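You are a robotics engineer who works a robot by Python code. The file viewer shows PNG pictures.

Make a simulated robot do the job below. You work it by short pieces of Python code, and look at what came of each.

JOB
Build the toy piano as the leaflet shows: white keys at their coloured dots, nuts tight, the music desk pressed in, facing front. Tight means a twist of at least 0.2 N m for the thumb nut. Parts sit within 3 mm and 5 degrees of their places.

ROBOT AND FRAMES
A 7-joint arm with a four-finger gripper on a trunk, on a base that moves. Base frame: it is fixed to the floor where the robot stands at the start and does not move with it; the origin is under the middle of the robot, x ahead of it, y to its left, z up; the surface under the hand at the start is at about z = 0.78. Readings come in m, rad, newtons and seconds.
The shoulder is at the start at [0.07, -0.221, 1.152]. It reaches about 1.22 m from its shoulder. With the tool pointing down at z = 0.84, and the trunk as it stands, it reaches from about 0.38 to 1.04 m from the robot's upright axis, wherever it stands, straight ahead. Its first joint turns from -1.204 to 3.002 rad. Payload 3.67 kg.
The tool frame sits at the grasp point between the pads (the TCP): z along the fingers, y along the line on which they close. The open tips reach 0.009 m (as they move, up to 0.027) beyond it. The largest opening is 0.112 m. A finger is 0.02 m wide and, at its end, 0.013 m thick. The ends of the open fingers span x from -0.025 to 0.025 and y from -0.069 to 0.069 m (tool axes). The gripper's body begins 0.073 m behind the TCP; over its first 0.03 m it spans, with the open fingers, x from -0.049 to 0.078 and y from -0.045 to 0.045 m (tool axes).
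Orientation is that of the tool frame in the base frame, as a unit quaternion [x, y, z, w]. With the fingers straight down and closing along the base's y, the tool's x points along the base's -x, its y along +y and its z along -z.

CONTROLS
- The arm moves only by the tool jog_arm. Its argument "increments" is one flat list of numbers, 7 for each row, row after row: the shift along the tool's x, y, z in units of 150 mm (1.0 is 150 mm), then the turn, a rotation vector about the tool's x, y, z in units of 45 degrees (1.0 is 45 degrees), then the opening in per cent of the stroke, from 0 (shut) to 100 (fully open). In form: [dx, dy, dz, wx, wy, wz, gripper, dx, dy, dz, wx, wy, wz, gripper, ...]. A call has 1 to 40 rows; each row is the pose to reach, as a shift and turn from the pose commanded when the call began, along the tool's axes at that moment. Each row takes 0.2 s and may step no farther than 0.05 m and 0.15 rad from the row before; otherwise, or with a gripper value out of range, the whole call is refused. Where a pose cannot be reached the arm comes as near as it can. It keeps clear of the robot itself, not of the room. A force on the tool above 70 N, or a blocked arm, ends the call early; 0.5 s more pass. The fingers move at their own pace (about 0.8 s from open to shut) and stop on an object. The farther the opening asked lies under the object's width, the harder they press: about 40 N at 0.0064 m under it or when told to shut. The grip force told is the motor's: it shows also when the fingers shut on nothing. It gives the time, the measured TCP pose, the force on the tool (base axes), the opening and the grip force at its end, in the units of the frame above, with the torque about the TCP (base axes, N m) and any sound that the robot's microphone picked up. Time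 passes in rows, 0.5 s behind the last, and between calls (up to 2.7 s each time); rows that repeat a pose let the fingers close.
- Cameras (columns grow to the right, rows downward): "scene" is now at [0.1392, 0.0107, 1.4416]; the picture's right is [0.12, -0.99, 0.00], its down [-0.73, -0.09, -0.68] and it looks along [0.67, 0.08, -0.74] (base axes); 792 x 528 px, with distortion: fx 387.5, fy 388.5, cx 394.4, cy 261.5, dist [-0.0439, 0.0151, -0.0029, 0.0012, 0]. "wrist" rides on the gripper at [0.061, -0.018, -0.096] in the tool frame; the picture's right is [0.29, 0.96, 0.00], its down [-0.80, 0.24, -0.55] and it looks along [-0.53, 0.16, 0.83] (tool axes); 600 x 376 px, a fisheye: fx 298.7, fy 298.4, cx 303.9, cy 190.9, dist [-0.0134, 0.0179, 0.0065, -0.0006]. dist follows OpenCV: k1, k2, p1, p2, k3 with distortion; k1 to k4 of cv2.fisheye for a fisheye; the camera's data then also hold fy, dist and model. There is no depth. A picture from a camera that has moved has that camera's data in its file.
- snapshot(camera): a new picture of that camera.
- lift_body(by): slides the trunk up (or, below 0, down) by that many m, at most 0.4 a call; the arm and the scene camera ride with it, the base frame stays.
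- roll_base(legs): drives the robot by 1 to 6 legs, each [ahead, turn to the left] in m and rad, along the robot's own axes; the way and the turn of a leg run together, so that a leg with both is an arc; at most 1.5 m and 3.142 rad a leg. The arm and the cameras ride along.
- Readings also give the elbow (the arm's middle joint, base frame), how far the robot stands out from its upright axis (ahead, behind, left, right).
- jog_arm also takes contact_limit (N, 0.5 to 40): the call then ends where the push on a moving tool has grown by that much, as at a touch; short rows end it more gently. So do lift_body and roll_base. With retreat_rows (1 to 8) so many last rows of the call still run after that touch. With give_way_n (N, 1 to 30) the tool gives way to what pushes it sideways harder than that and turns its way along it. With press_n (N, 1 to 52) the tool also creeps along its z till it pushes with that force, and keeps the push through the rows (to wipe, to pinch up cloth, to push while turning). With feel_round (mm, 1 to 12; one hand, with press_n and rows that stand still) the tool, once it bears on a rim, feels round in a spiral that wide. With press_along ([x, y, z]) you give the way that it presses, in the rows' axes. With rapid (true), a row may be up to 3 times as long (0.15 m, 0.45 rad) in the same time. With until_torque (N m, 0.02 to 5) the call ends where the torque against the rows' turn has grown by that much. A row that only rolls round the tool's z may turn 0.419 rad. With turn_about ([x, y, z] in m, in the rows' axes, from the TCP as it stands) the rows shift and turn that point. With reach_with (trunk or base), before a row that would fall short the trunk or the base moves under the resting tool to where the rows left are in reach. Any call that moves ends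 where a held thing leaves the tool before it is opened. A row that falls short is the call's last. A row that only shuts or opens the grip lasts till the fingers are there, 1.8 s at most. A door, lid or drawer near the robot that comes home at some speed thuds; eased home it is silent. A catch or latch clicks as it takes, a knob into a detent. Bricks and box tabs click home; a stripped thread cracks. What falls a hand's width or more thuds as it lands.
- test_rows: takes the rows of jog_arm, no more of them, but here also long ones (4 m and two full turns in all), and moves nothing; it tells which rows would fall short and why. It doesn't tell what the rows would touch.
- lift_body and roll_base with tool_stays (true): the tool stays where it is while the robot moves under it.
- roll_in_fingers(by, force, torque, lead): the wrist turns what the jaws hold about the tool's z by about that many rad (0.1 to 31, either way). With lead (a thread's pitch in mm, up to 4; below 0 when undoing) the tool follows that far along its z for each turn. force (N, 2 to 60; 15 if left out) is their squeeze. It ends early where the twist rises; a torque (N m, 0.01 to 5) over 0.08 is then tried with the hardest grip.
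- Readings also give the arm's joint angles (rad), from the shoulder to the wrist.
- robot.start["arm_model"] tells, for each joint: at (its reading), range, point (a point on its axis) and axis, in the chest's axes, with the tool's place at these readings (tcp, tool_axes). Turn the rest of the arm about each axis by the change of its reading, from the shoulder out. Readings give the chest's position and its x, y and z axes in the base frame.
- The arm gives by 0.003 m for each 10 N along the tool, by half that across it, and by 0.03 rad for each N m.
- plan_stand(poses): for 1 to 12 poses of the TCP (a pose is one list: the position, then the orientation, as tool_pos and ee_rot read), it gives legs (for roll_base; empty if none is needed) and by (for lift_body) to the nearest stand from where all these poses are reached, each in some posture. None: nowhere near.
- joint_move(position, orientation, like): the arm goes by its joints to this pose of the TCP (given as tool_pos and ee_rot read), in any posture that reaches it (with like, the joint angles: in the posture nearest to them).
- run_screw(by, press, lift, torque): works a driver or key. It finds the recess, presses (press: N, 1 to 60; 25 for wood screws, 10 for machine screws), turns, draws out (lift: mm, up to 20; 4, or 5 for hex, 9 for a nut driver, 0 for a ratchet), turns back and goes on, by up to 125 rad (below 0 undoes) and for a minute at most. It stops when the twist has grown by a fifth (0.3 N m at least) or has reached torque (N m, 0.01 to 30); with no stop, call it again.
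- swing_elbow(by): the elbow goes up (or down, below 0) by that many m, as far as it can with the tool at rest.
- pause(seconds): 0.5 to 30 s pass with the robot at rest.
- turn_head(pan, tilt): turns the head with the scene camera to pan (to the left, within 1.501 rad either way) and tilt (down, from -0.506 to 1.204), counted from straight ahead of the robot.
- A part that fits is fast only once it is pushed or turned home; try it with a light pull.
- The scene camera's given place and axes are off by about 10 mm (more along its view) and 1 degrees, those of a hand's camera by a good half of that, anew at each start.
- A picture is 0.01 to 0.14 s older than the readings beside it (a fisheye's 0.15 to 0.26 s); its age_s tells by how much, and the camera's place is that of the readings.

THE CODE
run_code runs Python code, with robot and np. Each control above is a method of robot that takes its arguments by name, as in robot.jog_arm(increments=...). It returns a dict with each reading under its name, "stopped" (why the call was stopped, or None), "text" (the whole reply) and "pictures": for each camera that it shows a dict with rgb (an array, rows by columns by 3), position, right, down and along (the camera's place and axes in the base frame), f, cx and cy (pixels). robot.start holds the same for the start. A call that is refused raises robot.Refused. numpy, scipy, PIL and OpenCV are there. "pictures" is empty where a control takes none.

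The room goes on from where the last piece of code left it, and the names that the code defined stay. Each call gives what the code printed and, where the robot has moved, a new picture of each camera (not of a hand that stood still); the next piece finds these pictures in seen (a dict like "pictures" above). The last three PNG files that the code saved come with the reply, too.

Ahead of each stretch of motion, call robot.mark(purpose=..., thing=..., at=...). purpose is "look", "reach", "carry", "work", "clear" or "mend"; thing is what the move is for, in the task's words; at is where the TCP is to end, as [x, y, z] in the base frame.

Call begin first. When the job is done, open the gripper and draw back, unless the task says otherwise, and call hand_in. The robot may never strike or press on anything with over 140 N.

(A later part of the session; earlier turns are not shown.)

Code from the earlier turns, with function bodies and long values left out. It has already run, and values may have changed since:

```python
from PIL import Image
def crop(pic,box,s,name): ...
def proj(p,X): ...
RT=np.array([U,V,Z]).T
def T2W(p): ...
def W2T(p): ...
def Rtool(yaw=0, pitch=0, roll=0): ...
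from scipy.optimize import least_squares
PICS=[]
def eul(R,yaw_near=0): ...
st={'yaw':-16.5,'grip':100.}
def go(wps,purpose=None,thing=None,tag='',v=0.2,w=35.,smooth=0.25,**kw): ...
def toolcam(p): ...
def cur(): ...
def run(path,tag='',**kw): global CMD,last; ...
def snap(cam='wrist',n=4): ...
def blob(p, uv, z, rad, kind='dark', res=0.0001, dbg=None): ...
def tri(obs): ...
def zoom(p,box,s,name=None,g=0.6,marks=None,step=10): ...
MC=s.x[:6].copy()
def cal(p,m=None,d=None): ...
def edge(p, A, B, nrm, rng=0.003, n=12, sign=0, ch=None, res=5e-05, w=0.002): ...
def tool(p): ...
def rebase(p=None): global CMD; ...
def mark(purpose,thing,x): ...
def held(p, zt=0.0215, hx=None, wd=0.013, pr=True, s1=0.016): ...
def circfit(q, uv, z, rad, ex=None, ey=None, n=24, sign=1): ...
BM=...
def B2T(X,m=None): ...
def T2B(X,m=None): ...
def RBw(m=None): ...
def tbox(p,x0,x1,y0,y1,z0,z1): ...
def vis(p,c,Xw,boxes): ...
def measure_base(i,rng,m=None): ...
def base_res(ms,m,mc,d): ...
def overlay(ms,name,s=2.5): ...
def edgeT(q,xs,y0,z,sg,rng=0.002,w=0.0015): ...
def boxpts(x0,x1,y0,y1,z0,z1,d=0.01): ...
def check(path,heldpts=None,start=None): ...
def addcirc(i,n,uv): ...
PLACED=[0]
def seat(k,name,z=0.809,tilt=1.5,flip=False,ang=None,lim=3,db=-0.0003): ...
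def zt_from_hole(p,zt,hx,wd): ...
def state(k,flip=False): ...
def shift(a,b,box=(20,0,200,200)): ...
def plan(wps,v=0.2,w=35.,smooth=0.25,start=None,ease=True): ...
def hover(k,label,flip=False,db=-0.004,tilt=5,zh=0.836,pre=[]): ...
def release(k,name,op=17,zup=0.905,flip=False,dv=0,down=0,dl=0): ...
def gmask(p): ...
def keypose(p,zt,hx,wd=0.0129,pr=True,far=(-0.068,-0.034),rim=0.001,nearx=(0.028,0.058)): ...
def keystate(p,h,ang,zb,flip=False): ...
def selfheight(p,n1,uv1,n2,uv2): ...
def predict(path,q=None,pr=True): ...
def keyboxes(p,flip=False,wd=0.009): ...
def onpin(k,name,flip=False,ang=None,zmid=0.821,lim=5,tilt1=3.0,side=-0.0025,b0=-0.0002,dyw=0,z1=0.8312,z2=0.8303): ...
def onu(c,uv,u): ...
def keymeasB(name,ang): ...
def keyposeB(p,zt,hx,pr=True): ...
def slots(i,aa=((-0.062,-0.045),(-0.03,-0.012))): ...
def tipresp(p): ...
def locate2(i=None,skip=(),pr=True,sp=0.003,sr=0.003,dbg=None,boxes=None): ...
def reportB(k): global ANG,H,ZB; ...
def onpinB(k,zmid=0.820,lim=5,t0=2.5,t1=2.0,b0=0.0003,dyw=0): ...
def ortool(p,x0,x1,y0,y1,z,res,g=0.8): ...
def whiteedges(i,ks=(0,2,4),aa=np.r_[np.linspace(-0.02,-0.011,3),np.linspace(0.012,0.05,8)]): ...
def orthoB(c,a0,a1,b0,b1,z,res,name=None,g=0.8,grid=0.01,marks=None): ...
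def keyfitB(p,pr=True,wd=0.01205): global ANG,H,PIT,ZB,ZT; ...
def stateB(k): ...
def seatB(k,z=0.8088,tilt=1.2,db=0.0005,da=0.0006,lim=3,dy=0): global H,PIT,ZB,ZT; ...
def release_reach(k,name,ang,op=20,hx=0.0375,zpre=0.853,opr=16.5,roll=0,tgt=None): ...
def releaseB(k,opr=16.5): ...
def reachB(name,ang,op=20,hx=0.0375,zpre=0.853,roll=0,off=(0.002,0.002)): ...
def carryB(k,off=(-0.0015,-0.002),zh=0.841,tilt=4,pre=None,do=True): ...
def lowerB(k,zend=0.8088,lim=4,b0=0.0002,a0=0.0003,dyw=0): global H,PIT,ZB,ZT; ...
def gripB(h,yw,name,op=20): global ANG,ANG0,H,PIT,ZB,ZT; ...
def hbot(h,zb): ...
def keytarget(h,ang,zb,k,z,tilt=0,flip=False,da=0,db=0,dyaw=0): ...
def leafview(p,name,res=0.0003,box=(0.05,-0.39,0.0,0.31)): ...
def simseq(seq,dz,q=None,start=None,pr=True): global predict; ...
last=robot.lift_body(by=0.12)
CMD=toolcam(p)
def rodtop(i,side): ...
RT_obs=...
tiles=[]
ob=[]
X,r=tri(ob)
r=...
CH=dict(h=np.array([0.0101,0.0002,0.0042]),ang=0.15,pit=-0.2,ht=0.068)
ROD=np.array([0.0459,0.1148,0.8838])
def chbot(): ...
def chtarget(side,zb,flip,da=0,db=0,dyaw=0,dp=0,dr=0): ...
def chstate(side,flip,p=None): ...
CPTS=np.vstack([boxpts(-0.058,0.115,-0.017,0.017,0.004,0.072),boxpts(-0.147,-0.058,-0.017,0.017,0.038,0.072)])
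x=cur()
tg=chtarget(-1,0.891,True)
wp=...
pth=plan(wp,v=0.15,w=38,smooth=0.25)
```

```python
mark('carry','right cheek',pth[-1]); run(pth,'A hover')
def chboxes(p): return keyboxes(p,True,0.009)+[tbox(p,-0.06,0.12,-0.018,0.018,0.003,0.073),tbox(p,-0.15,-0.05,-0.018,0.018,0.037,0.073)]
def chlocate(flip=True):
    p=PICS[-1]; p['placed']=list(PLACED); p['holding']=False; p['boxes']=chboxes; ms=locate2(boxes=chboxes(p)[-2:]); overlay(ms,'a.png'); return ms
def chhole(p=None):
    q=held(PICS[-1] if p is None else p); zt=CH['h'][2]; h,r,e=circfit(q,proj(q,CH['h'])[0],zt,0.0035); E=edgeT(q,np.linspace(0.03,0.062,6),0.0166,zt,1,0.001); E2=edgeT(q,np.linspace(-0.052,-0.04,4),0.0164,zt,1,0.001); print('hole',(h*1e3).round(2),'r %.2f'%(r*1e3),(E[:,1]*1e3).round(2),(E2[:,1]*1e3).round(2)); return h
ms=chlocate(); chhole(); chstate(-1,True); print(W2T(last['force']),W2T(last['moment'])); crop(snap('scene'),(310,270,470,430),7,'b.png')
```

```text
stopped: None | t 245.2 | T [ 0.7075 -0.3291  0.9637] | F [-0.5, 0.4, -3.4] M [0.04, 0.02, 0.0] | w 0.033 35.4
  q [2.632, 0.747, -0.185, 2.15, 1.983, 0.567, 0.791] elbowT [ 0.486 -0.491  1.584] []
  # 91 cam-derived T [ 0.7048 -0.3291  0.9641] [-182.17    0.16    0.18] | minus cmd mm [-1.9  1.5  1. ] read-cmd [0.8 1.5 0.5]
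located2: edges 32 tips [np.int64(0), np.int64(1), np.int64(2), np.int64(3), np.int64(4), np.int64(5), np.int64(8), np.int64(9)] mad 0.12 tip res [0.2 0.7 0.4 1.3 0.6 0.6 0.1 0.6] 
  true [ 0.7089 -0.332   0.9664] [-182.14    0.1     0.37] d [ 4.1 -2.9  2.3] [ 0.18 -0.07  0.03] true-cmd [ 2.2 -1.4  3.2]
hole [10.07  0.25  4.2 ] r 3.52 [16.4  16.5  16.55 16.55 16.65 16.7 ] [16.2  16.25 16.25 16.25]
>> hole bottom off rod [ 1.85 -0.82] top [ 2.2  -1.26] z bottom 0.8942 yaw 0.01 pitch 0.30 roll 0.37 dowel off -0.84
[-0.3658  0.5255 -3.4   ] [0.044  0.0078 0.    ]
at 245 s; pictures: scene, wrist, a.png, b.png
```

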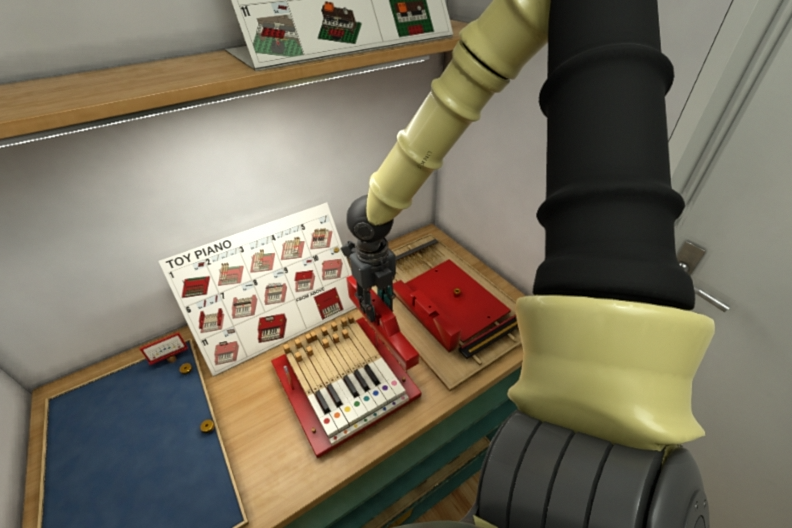

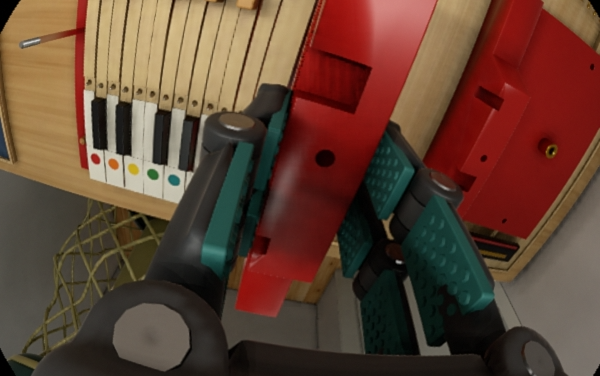

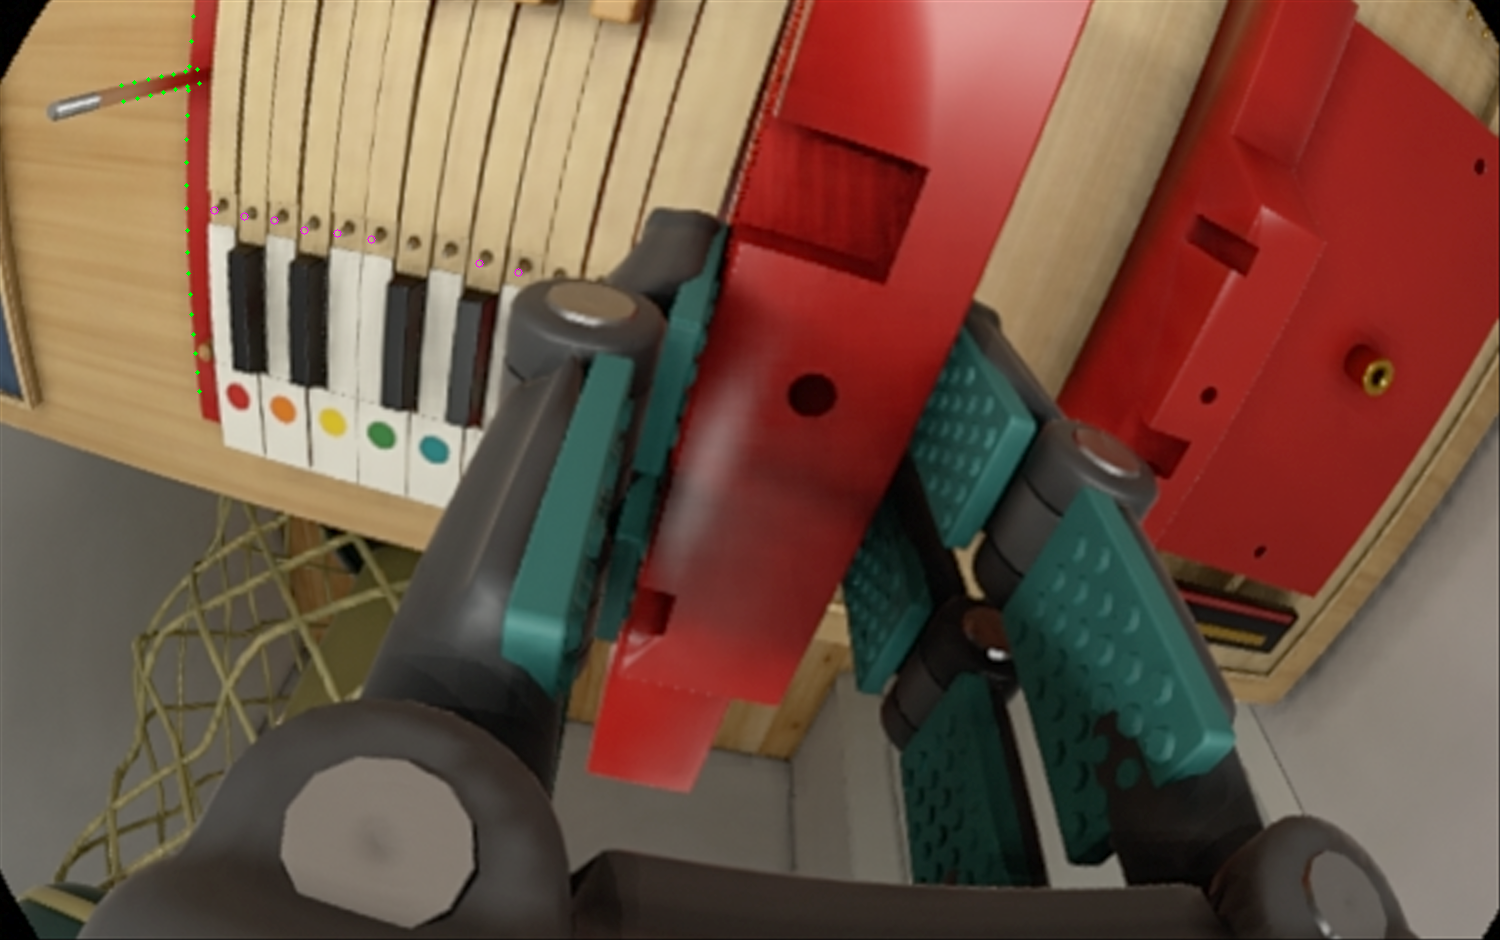

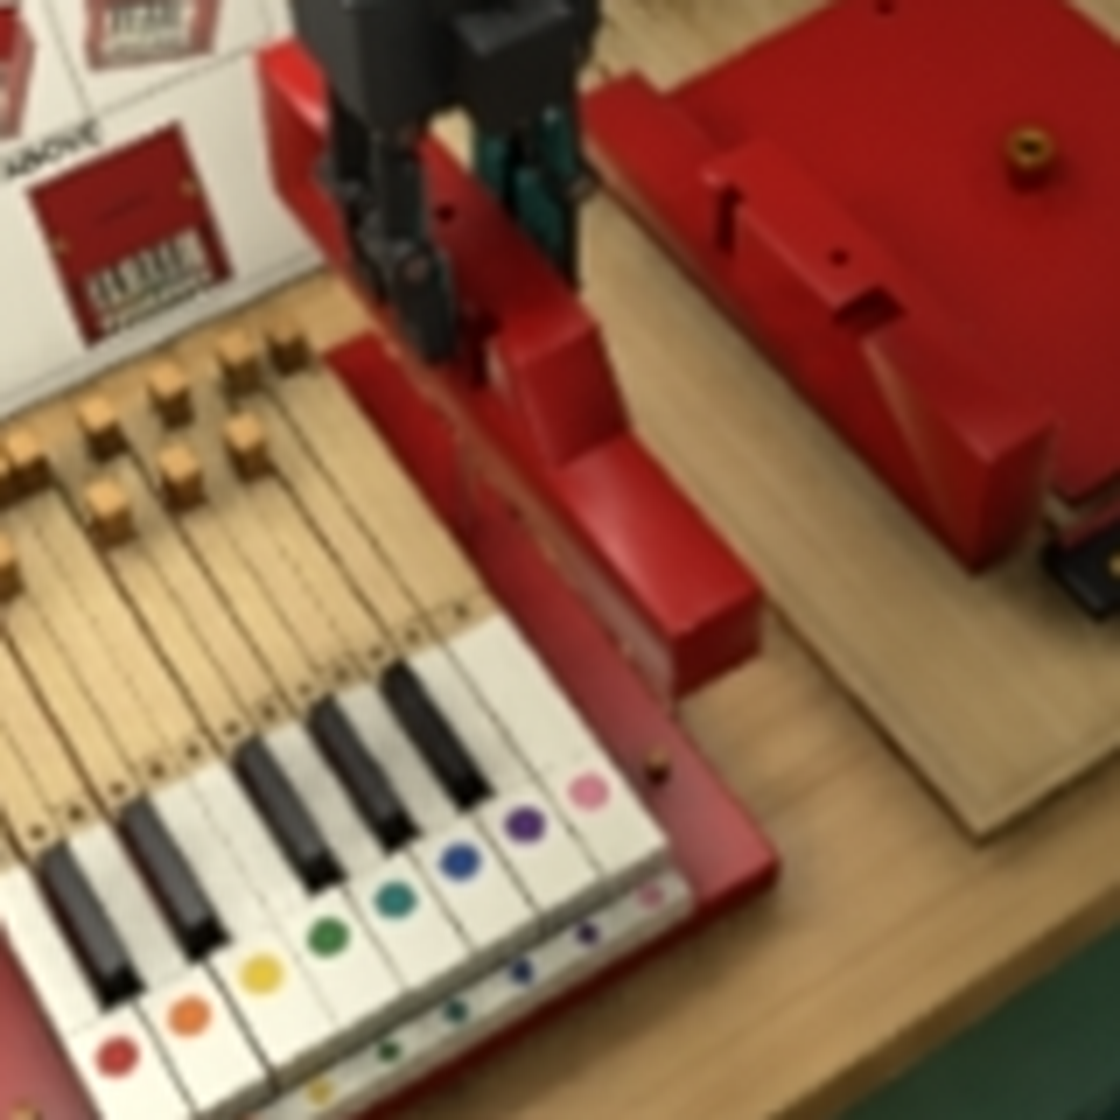

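```python
DOT={'dot%d'%j:B2T([-0.0825,0.084-0.024*j,0.8236]) for j in range(8)}
LM=dict(DOT); LM['Bhole']=np.array([0.7052,-0.489,0.8525]); LM['lidh1']=np.array([0.6174,-0.624,0.7997])
LRAD={k:(0.0064 if k[:3]=='dot' else 0.0035) for k in LM}
def seen_ok(p,c,x,rad):
    X=T2W(np.array([x+[rad*1.5*np.cos(a),rad*1.5*np.sin(a),0] for a in np.arange(8)*np.pi/4]))
    return vis(p,c,X,p.get('hb',[])).all()
def measLM(i,names=None):
    p=PICS[i]; c=cal(p); out={}
    for n in (names or LM):
        if n not in LRAD or not seen_ok(p,c,LM[n],LRAD[n]): continue
        q,d=blob(c,proj(c,T2W(LM[n]))[0],LM[n][2],LRAD[n])
        if q is not None and abs(d/2/LRAD[n]-1)<0.15: out[n]=q
    return out
PICS[91]['hb']=chboxes(PICS[91])[-2:]
for i in(86,87,88): PICS[i]['d']=np.r_[T2W([0.002,-0.004,0.001]),0,0,0]
VIEWS=[75,80,83,84,85,86,87,88,89,90,91]; LOBS={i:measLM(i) for i in VIEWS}
for i in VIEWS: print(i,{n:(q-proj(cal(PICS[i]),T2W(LM[n]))[0]).round(1).tolist() for n,q in LOBS[i].items()})
uv=proj(cal(PICS[91]),T2W(B2T(ROD)))[0]; print(uv); zoom(PICS[91],(8,28,48,58),25,'a.png',0.9,[uv],5);
```

```text
75 {'dot0': [-0.5, 0.2]}
80 {'dot0': [-0.3, 0.3], 'dot1': [-0.2, 0.5]}
83 {'dot0': [0.4, 0.3], 'dot1': [0.4, 0.5], 'dot2': [1.4, 0.4]}
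84 {'dot0': [0.1, 0.3], 'dot1': [0.2, 0.6], 'dot2': [1.3, 0.6]}
85 {'dot0': [-0.0, 0.4], 'dot1': [0.1, 0.6], 'Bhole': [-0.5, -0.4], 'lidh1': [0.5, -0.5]}
86 {'dot7': [-1.9, -0.9], 'lidh1': [3.8, -0.8]}
87 {}
88 {}
89 {'dot3': [0.7, 0.1], 'dot4': [0.6, 0.2], 'dot5': [0.6, 0.2], 'dot6': [0.5, 0.0], 'dot7': [0.6, 1.2]}
90 {'dot4': [-0.6, 0.5], 'dot5': [-1.0, -0.9], 'dot6': [-0.9, 0.6], 'dot7': [-1.0, 1.7]}
91 {'dot0': [0.3, -0.1], 'dot1': [0.4, 0.0], 'dot2': [1.2, -0.1], 'dot3': [0.5, -0.4], 'Bhole': [-1.5, 0.1], 'lidh1': [-0.3, -1.3]}
[19.4445 44.7116]
at 245 s; pictures: a.png
```

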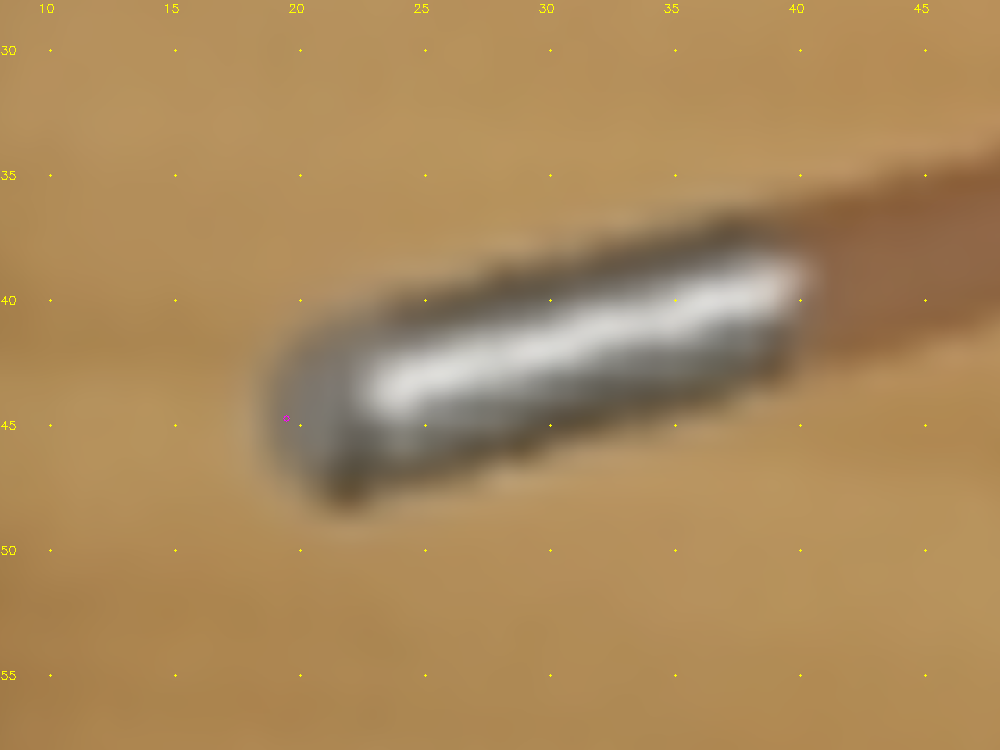

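```python
extra={75:['dot1','dot4'],80:['dot2','dot5','Bhole','lidh1'],83:['dot3'],84:['dot3'],85:['dot2','dot3'],86:['dot6'],87:['dot7','lidh1'],88:['dot7'],89:['Bhole','lidh1','dot2'],90:['lidh1'],91:['dot4']}
for i,ns in extra.items():
    c=cal(PICS[i])
    for n in ns:
        uv=proj(c,T2W(LM[n]))[0]
        if not(4<uv[0]<596 and 4<uv[1]<372): continue
        q,d=blob(c,uv,LM[n][2],LRAD[n])
        if q is not None and abs(d/2/LRAD[n]-1)<0.1: LOBS[i][n]=q
        else: print('rej',i,n,d)
LM['rodR']=B2T(ROD*[1,-1,1]); LM['rodL']=B2T(ROD)
for i,uv in RT_obs.items():
    if i in LOBS: LOBS[i]['rodR']=np.array(uv)
LOBS[91]['rodL']=np.array([20.1,44.3])
MS={}
for i in VIEWS:
    p=PICS[i]
    if i in(86,87,88): continue
    d=p['d'].copy(); MS[i]=locate2(i,pr=False,boxes=p.get('hb'),skip=(10,) if i in(83,84) else ())
    if i in(89,90,91): MS[i]['ti']=MS[i]['ti'][:0]; MS[i]['tq']=MS[i]['tq'][:0]
names=[n for n in LM if n[:3]!='rod']; X0=np.array([LM[n] for n in names])
def unpack(x): 
    L=dict(LM); L.update({n:X0[j]+x[3*j:3*j+3] for j,n in enumerate(names)}); return L,x[3*len(names):].reshape(-1,6)
def resf(x):
    L,D=unpack(x); r=[x[:3*len(names)]/0.003]
    for i,d in zip(VIEWS,D):
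        c=cal(PICS[i],MC,d); ns=list(LOBS[i]); r+=[d[:3]/0.004,d[3:]/0.002]
        if ns: r.append((proj(c,T2W([L[n] for n in ns]))-np.array([LOBS[i][n] for n in ns])).ravel()/0.2)
        if i in MS: r.append(base_res(MS[i],BM,MC,d)/0.4)
    return np.concatenate(r)
s=least_squares(resf,np.r_[np.zeros(3*len(names)),np.ravel([PICS[i]['d'] for i in VIEWS])],x_scale=1e-3,loss='soft_l1',max_nfev=40)
L,D=unpack(s.x)
for n in names: print(n,(T2B(L[n])*1e3).round(1))
for i,d in zip(VIEWS,D):
    PICS[i]['d']=d.copy(); c=cal(PICS[i]); print(i,(W2T(d[:3])*1e3).round(1),np.degrees(W2T(d[3:])).round(2),{n:round(float(np.linalg.norm(q-proj(c,T2W(L[n]))[0])),1) for n,q in LOBS[i].items()})
LM=L; chstate(-1,True); print('zt',tool(PICS[90])[0][2]-LM['Bhole'][2])
```

```text
rej 75 dot4 0.016452514
rej 80 dot5 0.016087746
rej 85 dot3 0.015376137
rej 86 dot6 0.01544854
rej 87 lidh1 0
rej 88 dot7 0.014387622
rej 89 lidh1 0.008059717
dot0 [-83.3  84.6 822.7]
dot1 [-83.4  60.4 822.6]
dot2 [-83.2  35.6 822.6]
dot3 [-83.6  12.7 822. ]
dot4 [-83.5 -11.4 822.4]
dot5 [-83.  -35.1 821.9]
dot6 [-82.6 -60.4 823.1]
dot7 [-84.2 -83.9 822.7]
Bhole [  40.2 -275.   851.1]
lidh1 [ -41.8 -416.7  797.7]
75 [ 0.9 -0.5  1.6] [ 0.05 -0.03  0.06] {'dot0': 0.0, 'dot1': 0.0, 'rodR': 0.7}
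80 [2.8 0.5 0.6] [-0.1   0.01  0.15] {'dot0': 0.0, 'dot1': 0.0, 'dot2': 0.0, 'lidh1': 0.3, 'rodR': 0.4}
83 [ 3.2 -2.2  0.1] [0.25 0.33 0.06] {'dot0': 0.1, 'dot1': 0.0, 'dot2': 0.0, 'dot3': 0.1, 'rodR': 0.1}
84 [ 2.8 -1.1 -1.8] [0.15 0.05 0.13] {'dot0': 0.0, 'dot1': 0.0, 'dot2': 0.0, 'dot3': 0.1}
85 [ 0.7 -1.   2.6] [-0.14  0.03 -0.01] {'dot0': 0.0, 'dot1': 0.0, 'Bhole': 0.7, 'lidh1': 0.1, 'dot2': 0.1, 'rodR': 0.1}
86 [-0.3 -4.8 -0.4] [-0.01  0.   -0.03] {'dot7': 0.0, 'lidh1': 0.0}
87 [-0. -0.  0.] [ 0.  0. -0.] {}
88 [-0. -0.  0.] [ 0. -0. -0.] {}
89 [ 2.1 -6.4  1.3] [-0.11  0.08  0.02] {'dot3': 0.0, 'dot4': 0.1, 'dot5': 0.9, 'dot6': 0.1, 'dot7': 0.1, 'Bhole': 0.2, 'rodR': 0.2}
90 [ 3.8 -4.8 -0.2] [ 0.06 -0.06  0.19] {'dot4': 0.1, 'dot5': 0.4, 'dot6': 0.1, 'dot7': 0.1, 'lidh1': 0.2, 'rodR': 0.7}
91 [ 4.9 -1.6  4.1] [-0.22 -0.    0.2 ] {'dot0': 0.1, 'dot1': 0.1, 'dot2': 0.1, 'dot3': 0.1, 'Bhole': 0.4, 'lidh1': 0.2, 'dot4': 0.1, 'rodL': 0.4}
>> hole bottom off rod [ 2.55 -0.  ] top [2.97 0.04] z bottom 0.8960 yaw 0.19 pitch 0.35 roll -0.03 dowel off -0.40
zt 0.006900124236487115
at 245 s; pictures: none, as the robot has not moved
```

```python
rebase(); x=cur()
w1=chtarget(-1,0.8905,True,da=0.0003,db=0.0002,dyaw=0.05,dp=0.15); w2=chtarget(-1,0.872,True,da=0.0003,db=0.0002,dyaw=0.05,dp=0.15)
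go([w1+[None,0.012],w2+[None]],'carry','right cheek onto its rod',tag='A on rod',v=0.02,smooth=0.08,contact_limit=6)
def locate3(i=None,boxes=None,tips=False,extra=(),man=None,pr=True):
    i=len(PICS)-1 if i is None else i; p=PICS[i]; p['hb']=boxes or []; t,R=toolcam(p)
    p['d']=np.r_[T2W([0.003,-0.002,0.001]),0,0,0]
    for it in range(3):
        ob=measLM(i); c=cal(p)
        for n in extra:
            q,d=blob(c,proj(c,T2W(LM[n]))[0],LM[n][2],LRAD[n])
            if q is not None and abs(d/2/LRAD[n]-1)<0.1: ob[n]=q
        ob.update(man or {}); ns=list(ob); Xw=T2W([LM[n] for n in ns]); uv=np.array([ob[n] for n in ns])
        ms=None
        if it:
            ms=measure_base(i,2.0); ms['ti']=ms['ti'][:0]; ms['tq']=ms['tq'][:0]
        f=lambda d:np.r_[(proj(cal(p,MC,d),Xw)-uv).ravel()/0.2,base_res(ms,BM,MC,d)/0.4 if ms else [],d[:3]/0.004,d[3:]/0.002]
        p['d']=least_squares(f,p['d'],x_scale=1e-3,loss='soft_l1').x
    t,R=tool(p); c=cal(p)
    if pr: print('located3',{n:round(float(e),1) for n,e in zip(ns,np.linalg.norm(proj(c,Xw)-uv,axis=1))},'edges',len(ms['idx']),'\n  true',W2T(t),eul(R,st['yaw']).round(2),'d',(W2T(p['d'][:3])*1e3).round(1),np.degrees(W2T(p['d'][3:])).round(2),'true-cmd',(W2T(t-CMD[0])*1e3).round(1))
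    return ms
def chloc(side,flip,**kw):
    p=PICS[-1]; p['placed']=list(PLACED); p['holding']=False; p['boxes']=chboxes; ms=locate3(boxes=chboxes(p)[-2:],**kw); chhole(); s=chstate(side,flip); print('F',W2T(last['force']).round(1),'M',W2T(last['moment']).round(2)); return s
chloc(-1,True,extra=('dot3','dot4'))
```

```text
stopped: None | t 247.3 | T [ 0.7039 -0.3288  0.9399] | F [0.4, -0.5, -1.8] M [-0.01, -0.01, 0.01] | w 0.033 36.3
  q [2.573, 0.73, -0.188, 2.152, 1.934, 0.503, 0.85] elbowT [ 0.508 -0.479  1.576] []
  # 92 cam-derived T [ 0.7019 -0.3277  0.9396] [-182.56   -0.34    0.01] | minus cmd mm [-5.3  2.7 -4.6] read-cmd [-3.3  1.7 -4.3]
located3 {'dot0': 0.0, 'dot1': 0.1, 'dot2': 0.1, 'dot3': 0.1, 'Bhole': 0.3, 'lidh1': 0.2, 'dot4': 0.1} edges 32 
  true [ 0.7078 -0.3301  0.9415] [-182.49   -0.25   -0.15] d [ 5.9 -2.4  1.8] [-0.15  0.1   0.07] true-cmd [ 0.6  0.3 -2.7]
hole [10.08  0.26  4.2 ] r 3.51 [16.3  16.9  16.8  16.75 16.65 16.7 ] [16.25 16.25 16.2  16.2 ]
>> hole bottom off rod [1.12 0.29] top [1.06 0.46] z bottom 0.8693 yaw -0.34 pitch -0.05 roll -0.15 dowel off 1.01
F [ 0.2 -0.6 -1.8] M [-0.01 -0.01  0.01]
at 247 s; pictures: scene, wrist
```

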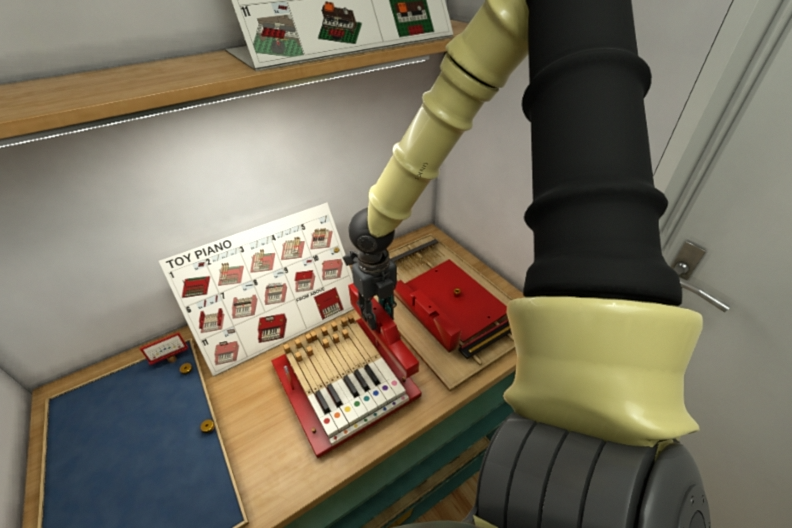

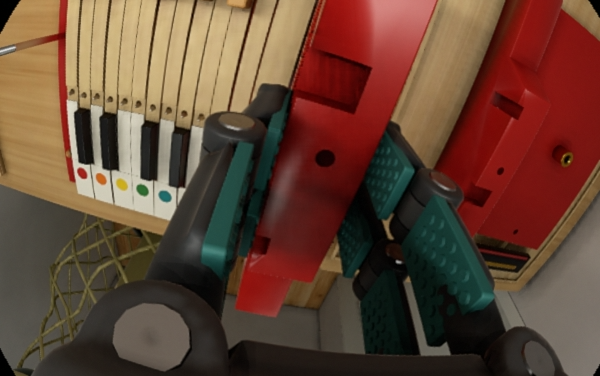

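```python
rebase(); x=cur()
w1=chtarget(-1,0.86,True,da=0.0007,db=0.0002,dyaw=0.0); w2=chtarget(-1,0.812,True,da=0.0007,db=0.0002,dyaw=0.0)
go([w1+[None],w2+[None]],'carry','right cheek down its rod',tag='A down',v=0.025,smooth=0.08,contact_limit=8)
chloc(-1,True,extra=('dot3','dot4')); zoom(PICS[-1],(0,0,600,376),2.5,'a.png',0.7,None,0);
```

```text
stopped: stopped in row 11: the force on the tool changed by as much as was asked; the commanded pose now lies on the row's line, as far along as the tool got | t 249.9 | T [ 0.7041 -0.3296  0.8974] | F [1.4, -1.1, -3.3] M [0.01, -0.01, -0.01] | w 0.033 35.6
  q [2.463, 0.716, -0.175, 2.128, 1.864, 0.424, 0.911] elbowT [ 0.541 -0.464  1.552] []
time_s: 249.9
tool_pos: [0.7687, -0.1161, 0.8974]
ee_rot: [0.992, 0.126, 0.004, 0.0]
force: [1.4, -1.1, -3.3]
moment: [0.01, -0.01, -0.01]
gripper_width: 0.033
gripper_force: 35.6
joint angles: [2.463, 0.716, -0.175, 2.128, 1.864, 0.424, 0.911]
elbow: [0.65, -0.2909, 1.5519]
joints allow a turn about the tool's z of: [2.967, -4.014]
trunk travel left (down, up): [-0.72, 0.12]
robot x, y, heading: [0.0613, 0.018, 0.54]
stands out: [0.623, 0.28, 0.3, 0.66]
chest position: [0.0641, 0.0164, 1.2713]
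chest axes: [[0.856, 0.517, -0.0004], [-0.5169, 0.856, 0.0008], [0.0008, -0.0005, 1.0]]
head pan, tilt: [-0.852, 0.7]
stopped in row 11: the force on the tool changed by as much as was asked; the commanded pose now lies on the row's line, as far along as the tool got
  # 93 cam-derived T [ 0.702  -0.3272  0.8959] [-182.14   -0.25   -0.05] | minus cmd mm [0. 0. 0.] read-cmd [ 2.1 -2.5  1.5]
located3 {'dot0': 0.1, 'dot1': 0.1, 'dot2': 0.0, 'dot3': 0.2, 'Bhole': 0.2, 'lidh1': 0.2, 'dot4': 0.0} edges 2 
  true [ 0.7072 -0.3306  0.8965] [-181.99   -0.18   -0.02] d [ 5.2 -3.4  0.6] [0.03 0.07 0.15] true-cmd [ 5.2 -3.4  0.6]
hole [10.01  0.28  4.2 ] r 3.49 [16.45 16.6  16.6  16.7  16.7  16.05] [16.1 16.1 16.2 16.2]
>> hole bottom off rod [0.48 0.05] top [0.5  0.08] z bottom 0.8244 yaw 0.16 pitch 0.02 roll -0.02 dowel off -0.30
F [ 1.  -1.5 -3.3] M [ 0.01 -0.01 -0.01]
at 250 s; pictures: scene, wrist, a.png
```

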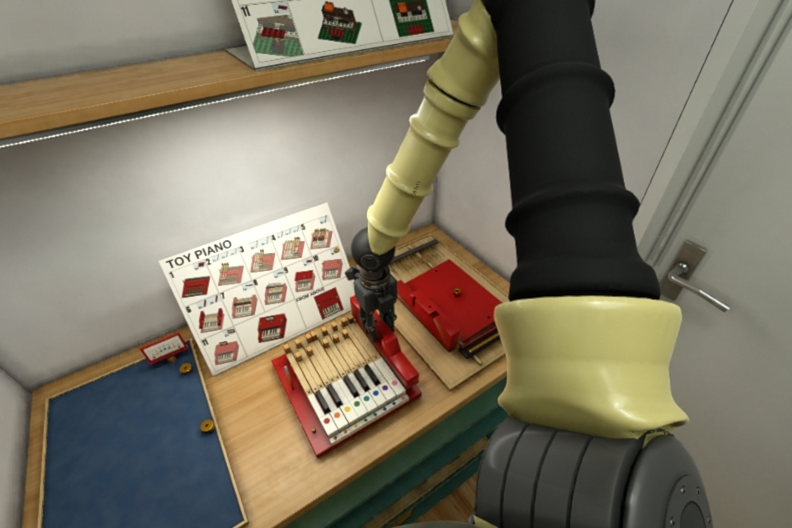

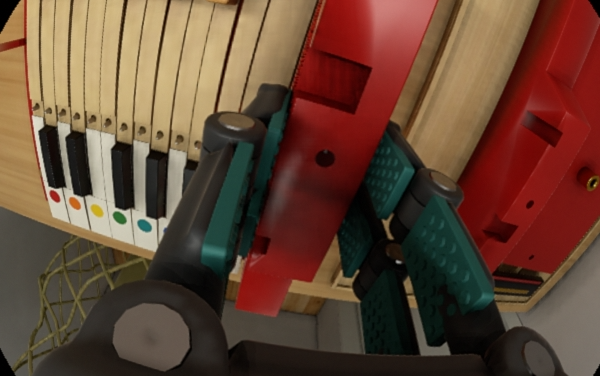

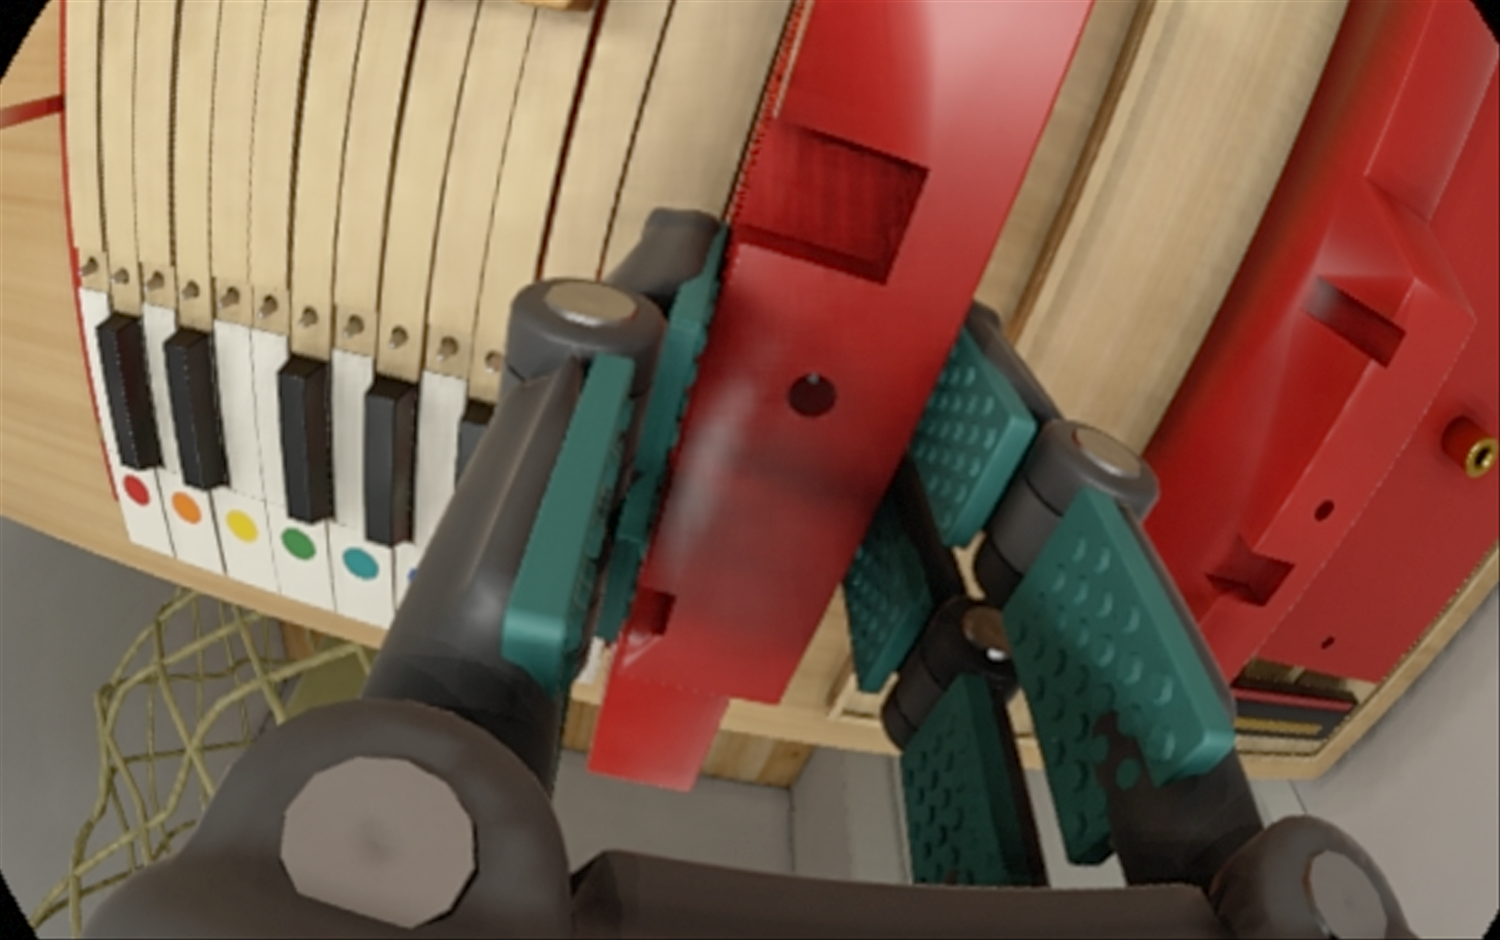

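```python
c=cal(PICS[-1]); a=orthoB(c,0.03,0.125,-0.115,-0.06,0.8227,0.0001,None,0.8); b=orthoB(cal(PICS[92]),0.03,0.125,-0.115,-0.06,0.8227,0.0001,None,0.8); Image.fromarray(np.hstack([a,b])).save('a.png')
nl=RT.T@RBw()[:,1]
for i,(a0,a1,b0) in((85,(-0.04,0.055,-0.096)),(89,(-0.06,0.06,-0.096)),(83,(-0.005,0.05,-0.096))):
    P,S_=edge(cal(PICS[i]),B2T([a0,b0,0.8227]),B2T([a1,b0,0.8227]),nl,0.002,10,1); Pb=T2B(P); print(i,(Pb[:,:2]*1e3).round(1).tolist())
P,S_=edge(c,B2T([0.03,-0.0735,0.8227]),B2T([0.10,-0.0735,0.8227]),nl,0.002,8,-1); print((T2B(P)[:,:2]*1e3).round(1).tolist())
crop(snap('scene',8),(320,280,430,410),10,'b.png')
```

```text
85 [[-40.0, -95.5], [-29.4, -95.5], [-18.9, -95.8], [-8.3, -95.6], [2.2, -95.7], [12.8, -96.0], [23.3, -96.4], [33.9, -96.5], [44.4, -96.5], [55.0, -96.6]]
89 [[-60.0, -95.6], [-46.7, -96.1], [-33.3, -96.3], [-20.0, -96.4], [-6.7, -97.6], [6.7, -96.7], [20.0, -96.8], [33.3, -97.1], [46.7, -97.2], [60.0, -97.4]]
83 [[-5.0, -95.2], [1.1, -95.2], [7.2, -95.7], [13.3, -95.8], [19.4, -95.8], [25.6, -95.7], [31.7, -95.7], [37.8, -95.8], [43.9, -95.6], [50.0, -95.7]]
[[30.0, -73.7], [40.0, -73.8], [50.0, -73.9], [60.0, -74.0], [70.0, -74.0], [80.0, -74.1], [90.0, -74.2], [100.0, -75.5]]
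at 250 s; pictures: a.png, b.png
```

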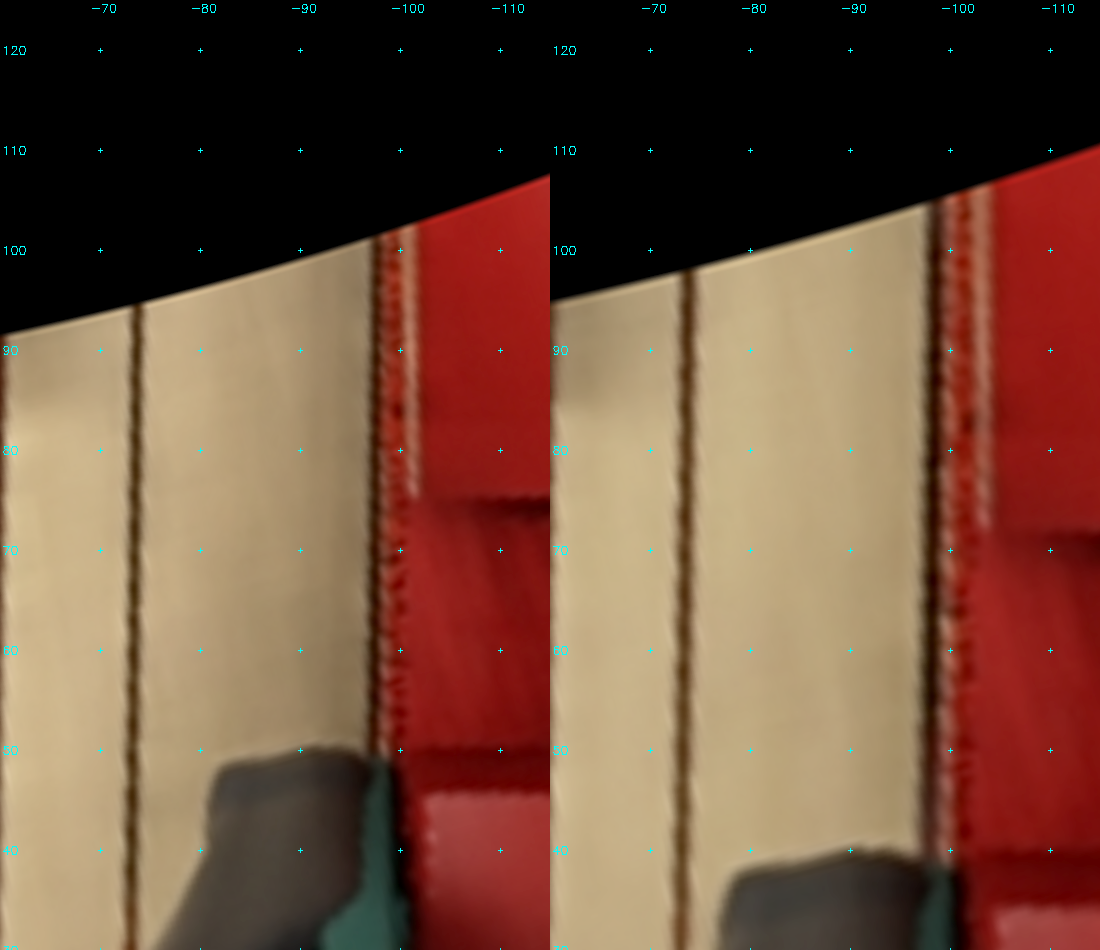

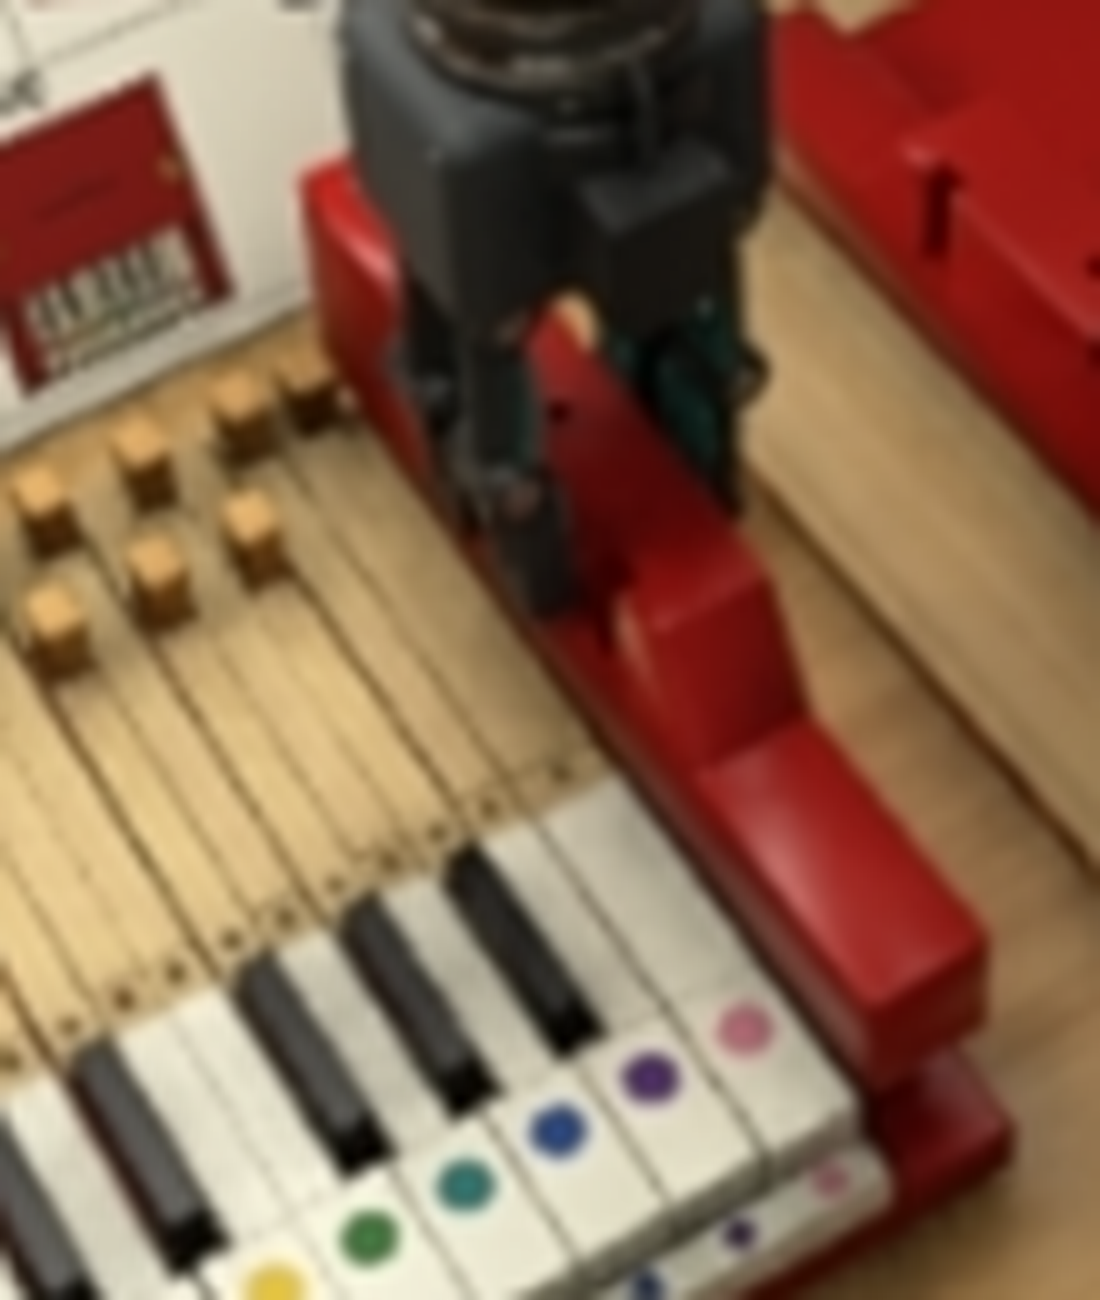

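```python
rebase(); x=cur()
w0=chtarget(-1,0.8248,True,da=0.0004,db=-0.0001,dyaw=-0.5); w1=chtarget(-1,0.818,True,da=0.0004,db=-0.0001,dyaw=-0.5); w2=chtarget(-1,0.812,True,da=0.0004,db=0.0,dyaw=-0.1)
go([w0+[None,0.002],w1+[None],w2+[None]],'carry','right cheek down its rod',tag='A down2',v=0.015,smooth=0.08,contact_limit=8)
chloc(-1,True,extra=('dot3','dot4')); a=orthoB(cal(PICS[-1]),0.03,0.125,-0.115,-0.06,0.8227,0.0001,'a.png',0.8)
```

```text
stopped: None | t 251.5 | T [ 0.7046 -0.3302  0.8851] | F [2.0, 0.1, -1.6] M [0.0, 0.0, 0.02] | w 0.0327 36.0
  q [2.435, 0.714, -0.173, 2.121, 1.845, 0.393, 0.937] elbowT [ 0.547 -0.461  1.544] []
  # 94 cam-derived T [ 0.7024 -0.3276  0.8842] [-182.6    -0.49    0.4 ] | minus cmd mm [-4.7  3.  -0. ] read-cmd [-2.5  0.4  0.9]
located3 {'dot0': 0.4, 'dot1': 0.1, 'dot2': 0.1, 'dot3': 0.2, 'Bhole': 0.2, 'lidh1': 0.2, 'dot4': 0.0} edges 0 
  true [ 0.7073 -0.3308  0.8847] [-182.51   -0.4     0.45] d [ 4.9 -3.1  0.6] [0.05 0.08 0.09] true-cmd [ 0.2 -0.1  0.5]
hole [ 9.33 -0.36  4.2 ] r 2.69 [16.45 16.6  16.55 16.7  16.7  16.75] [16.15 16.15 16.15 16.2 ]
>> hole bottom off rod [0.89 0.38] top [ 0.65 -0.15] z bottom 0.8126 yaw -0.36 pitch -0.20 roll 0.45 dowel off 1.15
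F [ 1.9 -0.5 -1.6] M [0.   0.   0.02]
at 252 s; pictures: scene, wrist, a.png
```

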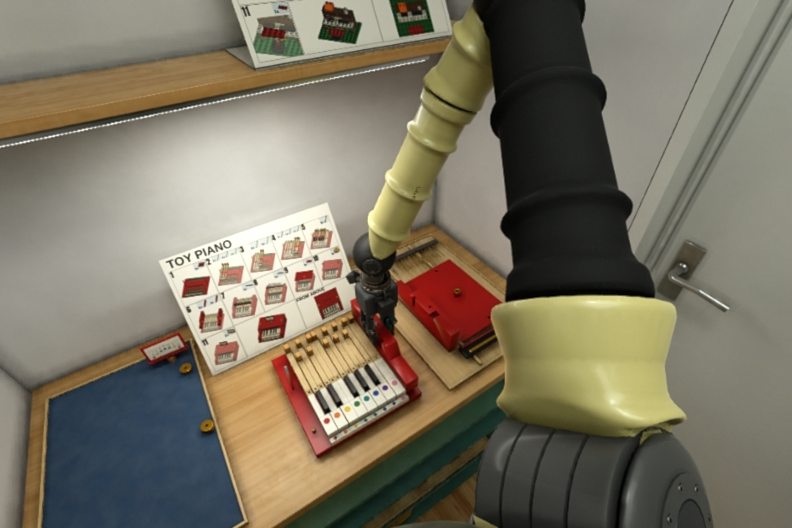

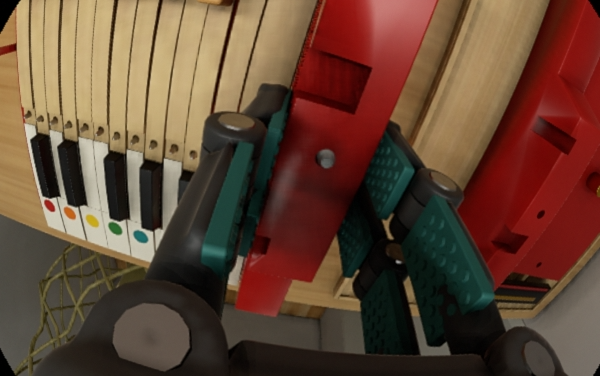

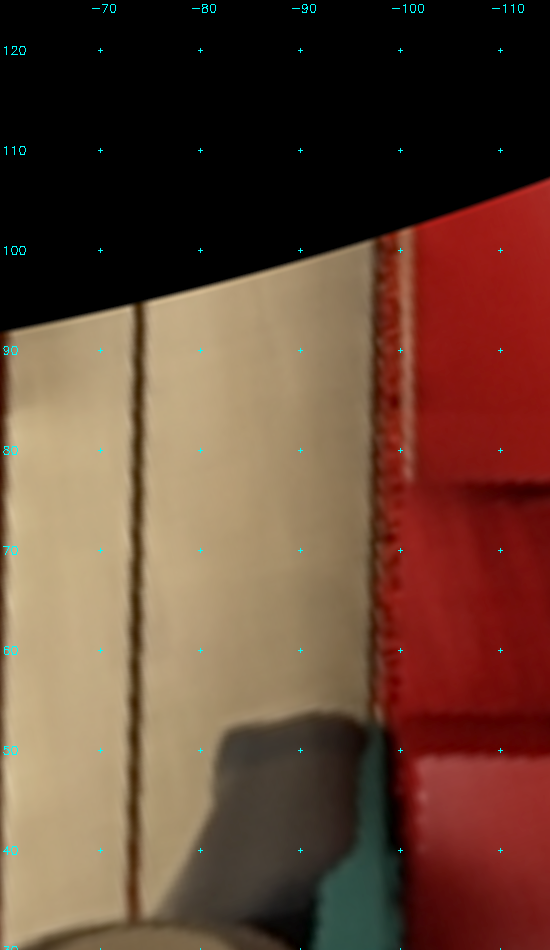

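```python
rebase(); x=cur()
w0=chtarget(-1,0.811,True,da=0.001,db=0.0001,dyaw=0.08,dp=-0.1,dr=0.15); w1=chtarget(-1,0.791,True,da=0.001,db=0.0001,dyaw=0.05,dp=-0.1,dr=0.15)
go([w0+[None,0.004],w1+[None]],'carry','right cheek down onto its dowel',tag='A seat',v=0.018,smooth=0.08,contact_limit=12)
chloc(-1,True,extra=('dot3','dot4')); crop(snap('scene',8),(320,290,440,420),9,'b.png')
```

```text
stopped: stopped in row 9: the force on the tool changed by as much as was asked; the commanded pose now lies on the row's line, as far along as the tool got | t 253.9 | T [ 0.7058 -0.3282  0.8697] | F [-0.1, -0.7, -2.2] M [-0.02, 0.0, 0.0] | w 0.0327 35.8
  q [2.393, 0.707, -0.159, 2.103, 1.827, 0.382, 0.949] elbowT [ 0.559 -0.455  1.536] []
time_s: 253.9
tool_pos: [0.7699, -0.1142, 0.8697]
ee_rot: [0.992, 0.127, 0.003, 0.0]
force: [-0.1, -0.7, -2.2]
moment: [-0.02, 0.0, 0.0]
gripper_width: 0.0327
gripper_force: 35.8
joint angles: [2.393, 0.707, -0.159, 2.103, 1.827, 0.382, 0.949]
elbow: [0.6649, -0.2776, 1.5358]
joints allow a turn about the tool's z of: [2.967, -4.014]
trunk travel left (down, up): [-0.72, 0.12]
robot x, y, heading: [0.0613, 0.018, 0.54]
stands out: [0.625, 0.28, 0.3, 0.655]
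chest position: [0.0638, 0.0166, 1.2712]
chest axes: [[0.856, 0.517, -0.0003], [-0.517, 0.856, 0.0005], [0.0005, -0.0003, 1.0]]
head pan, tilt: [-0.852, 0.7]
stopped in row 9: the force on the tool changed by as much as was asked; the commanded pose now lies on the row's line, as far along as the tool got
  # 95 cam-derived T [ 0.7035 -0.3275  0.8695] [-182.1    -0.24    0.03] | minus cmd mm [0. 0. 0.] read-cmd [ 2.2 -0.6  0.2]
located3 {'dot1': 0.8, 'dot2': 0.2, 'Bhole': 0.2, 'lidh1': 0.2, 'dot4': 0.1} edges 0 
  true [ 0.7089 -0.3309  0.8698] [-181.97   -0.02    0.1 ] d [ 5.4 -3.4  0.2] [0.08 0.21 0.12] true-cmd [ 5.4 -3.4  0.2]
hole [9.7  0.26 4.2 ] r 3.76 [16.45 16.45 16.55 16.55 16.6  16.65] [16.3  16.35 16.25 16.2 ]
>> hole bottom off rod [ 2.01 -0.05] top [ 2.22 -0.17] z bottom 0.7976 yaw 0.18 pitch 0.18 roll 0.10 dowel off -0.43
F [-0.3 -0.6 -2.2] M [-0.02  0.01  0.  ]
at 254 s; pictures: scene, wrist, b.png
```

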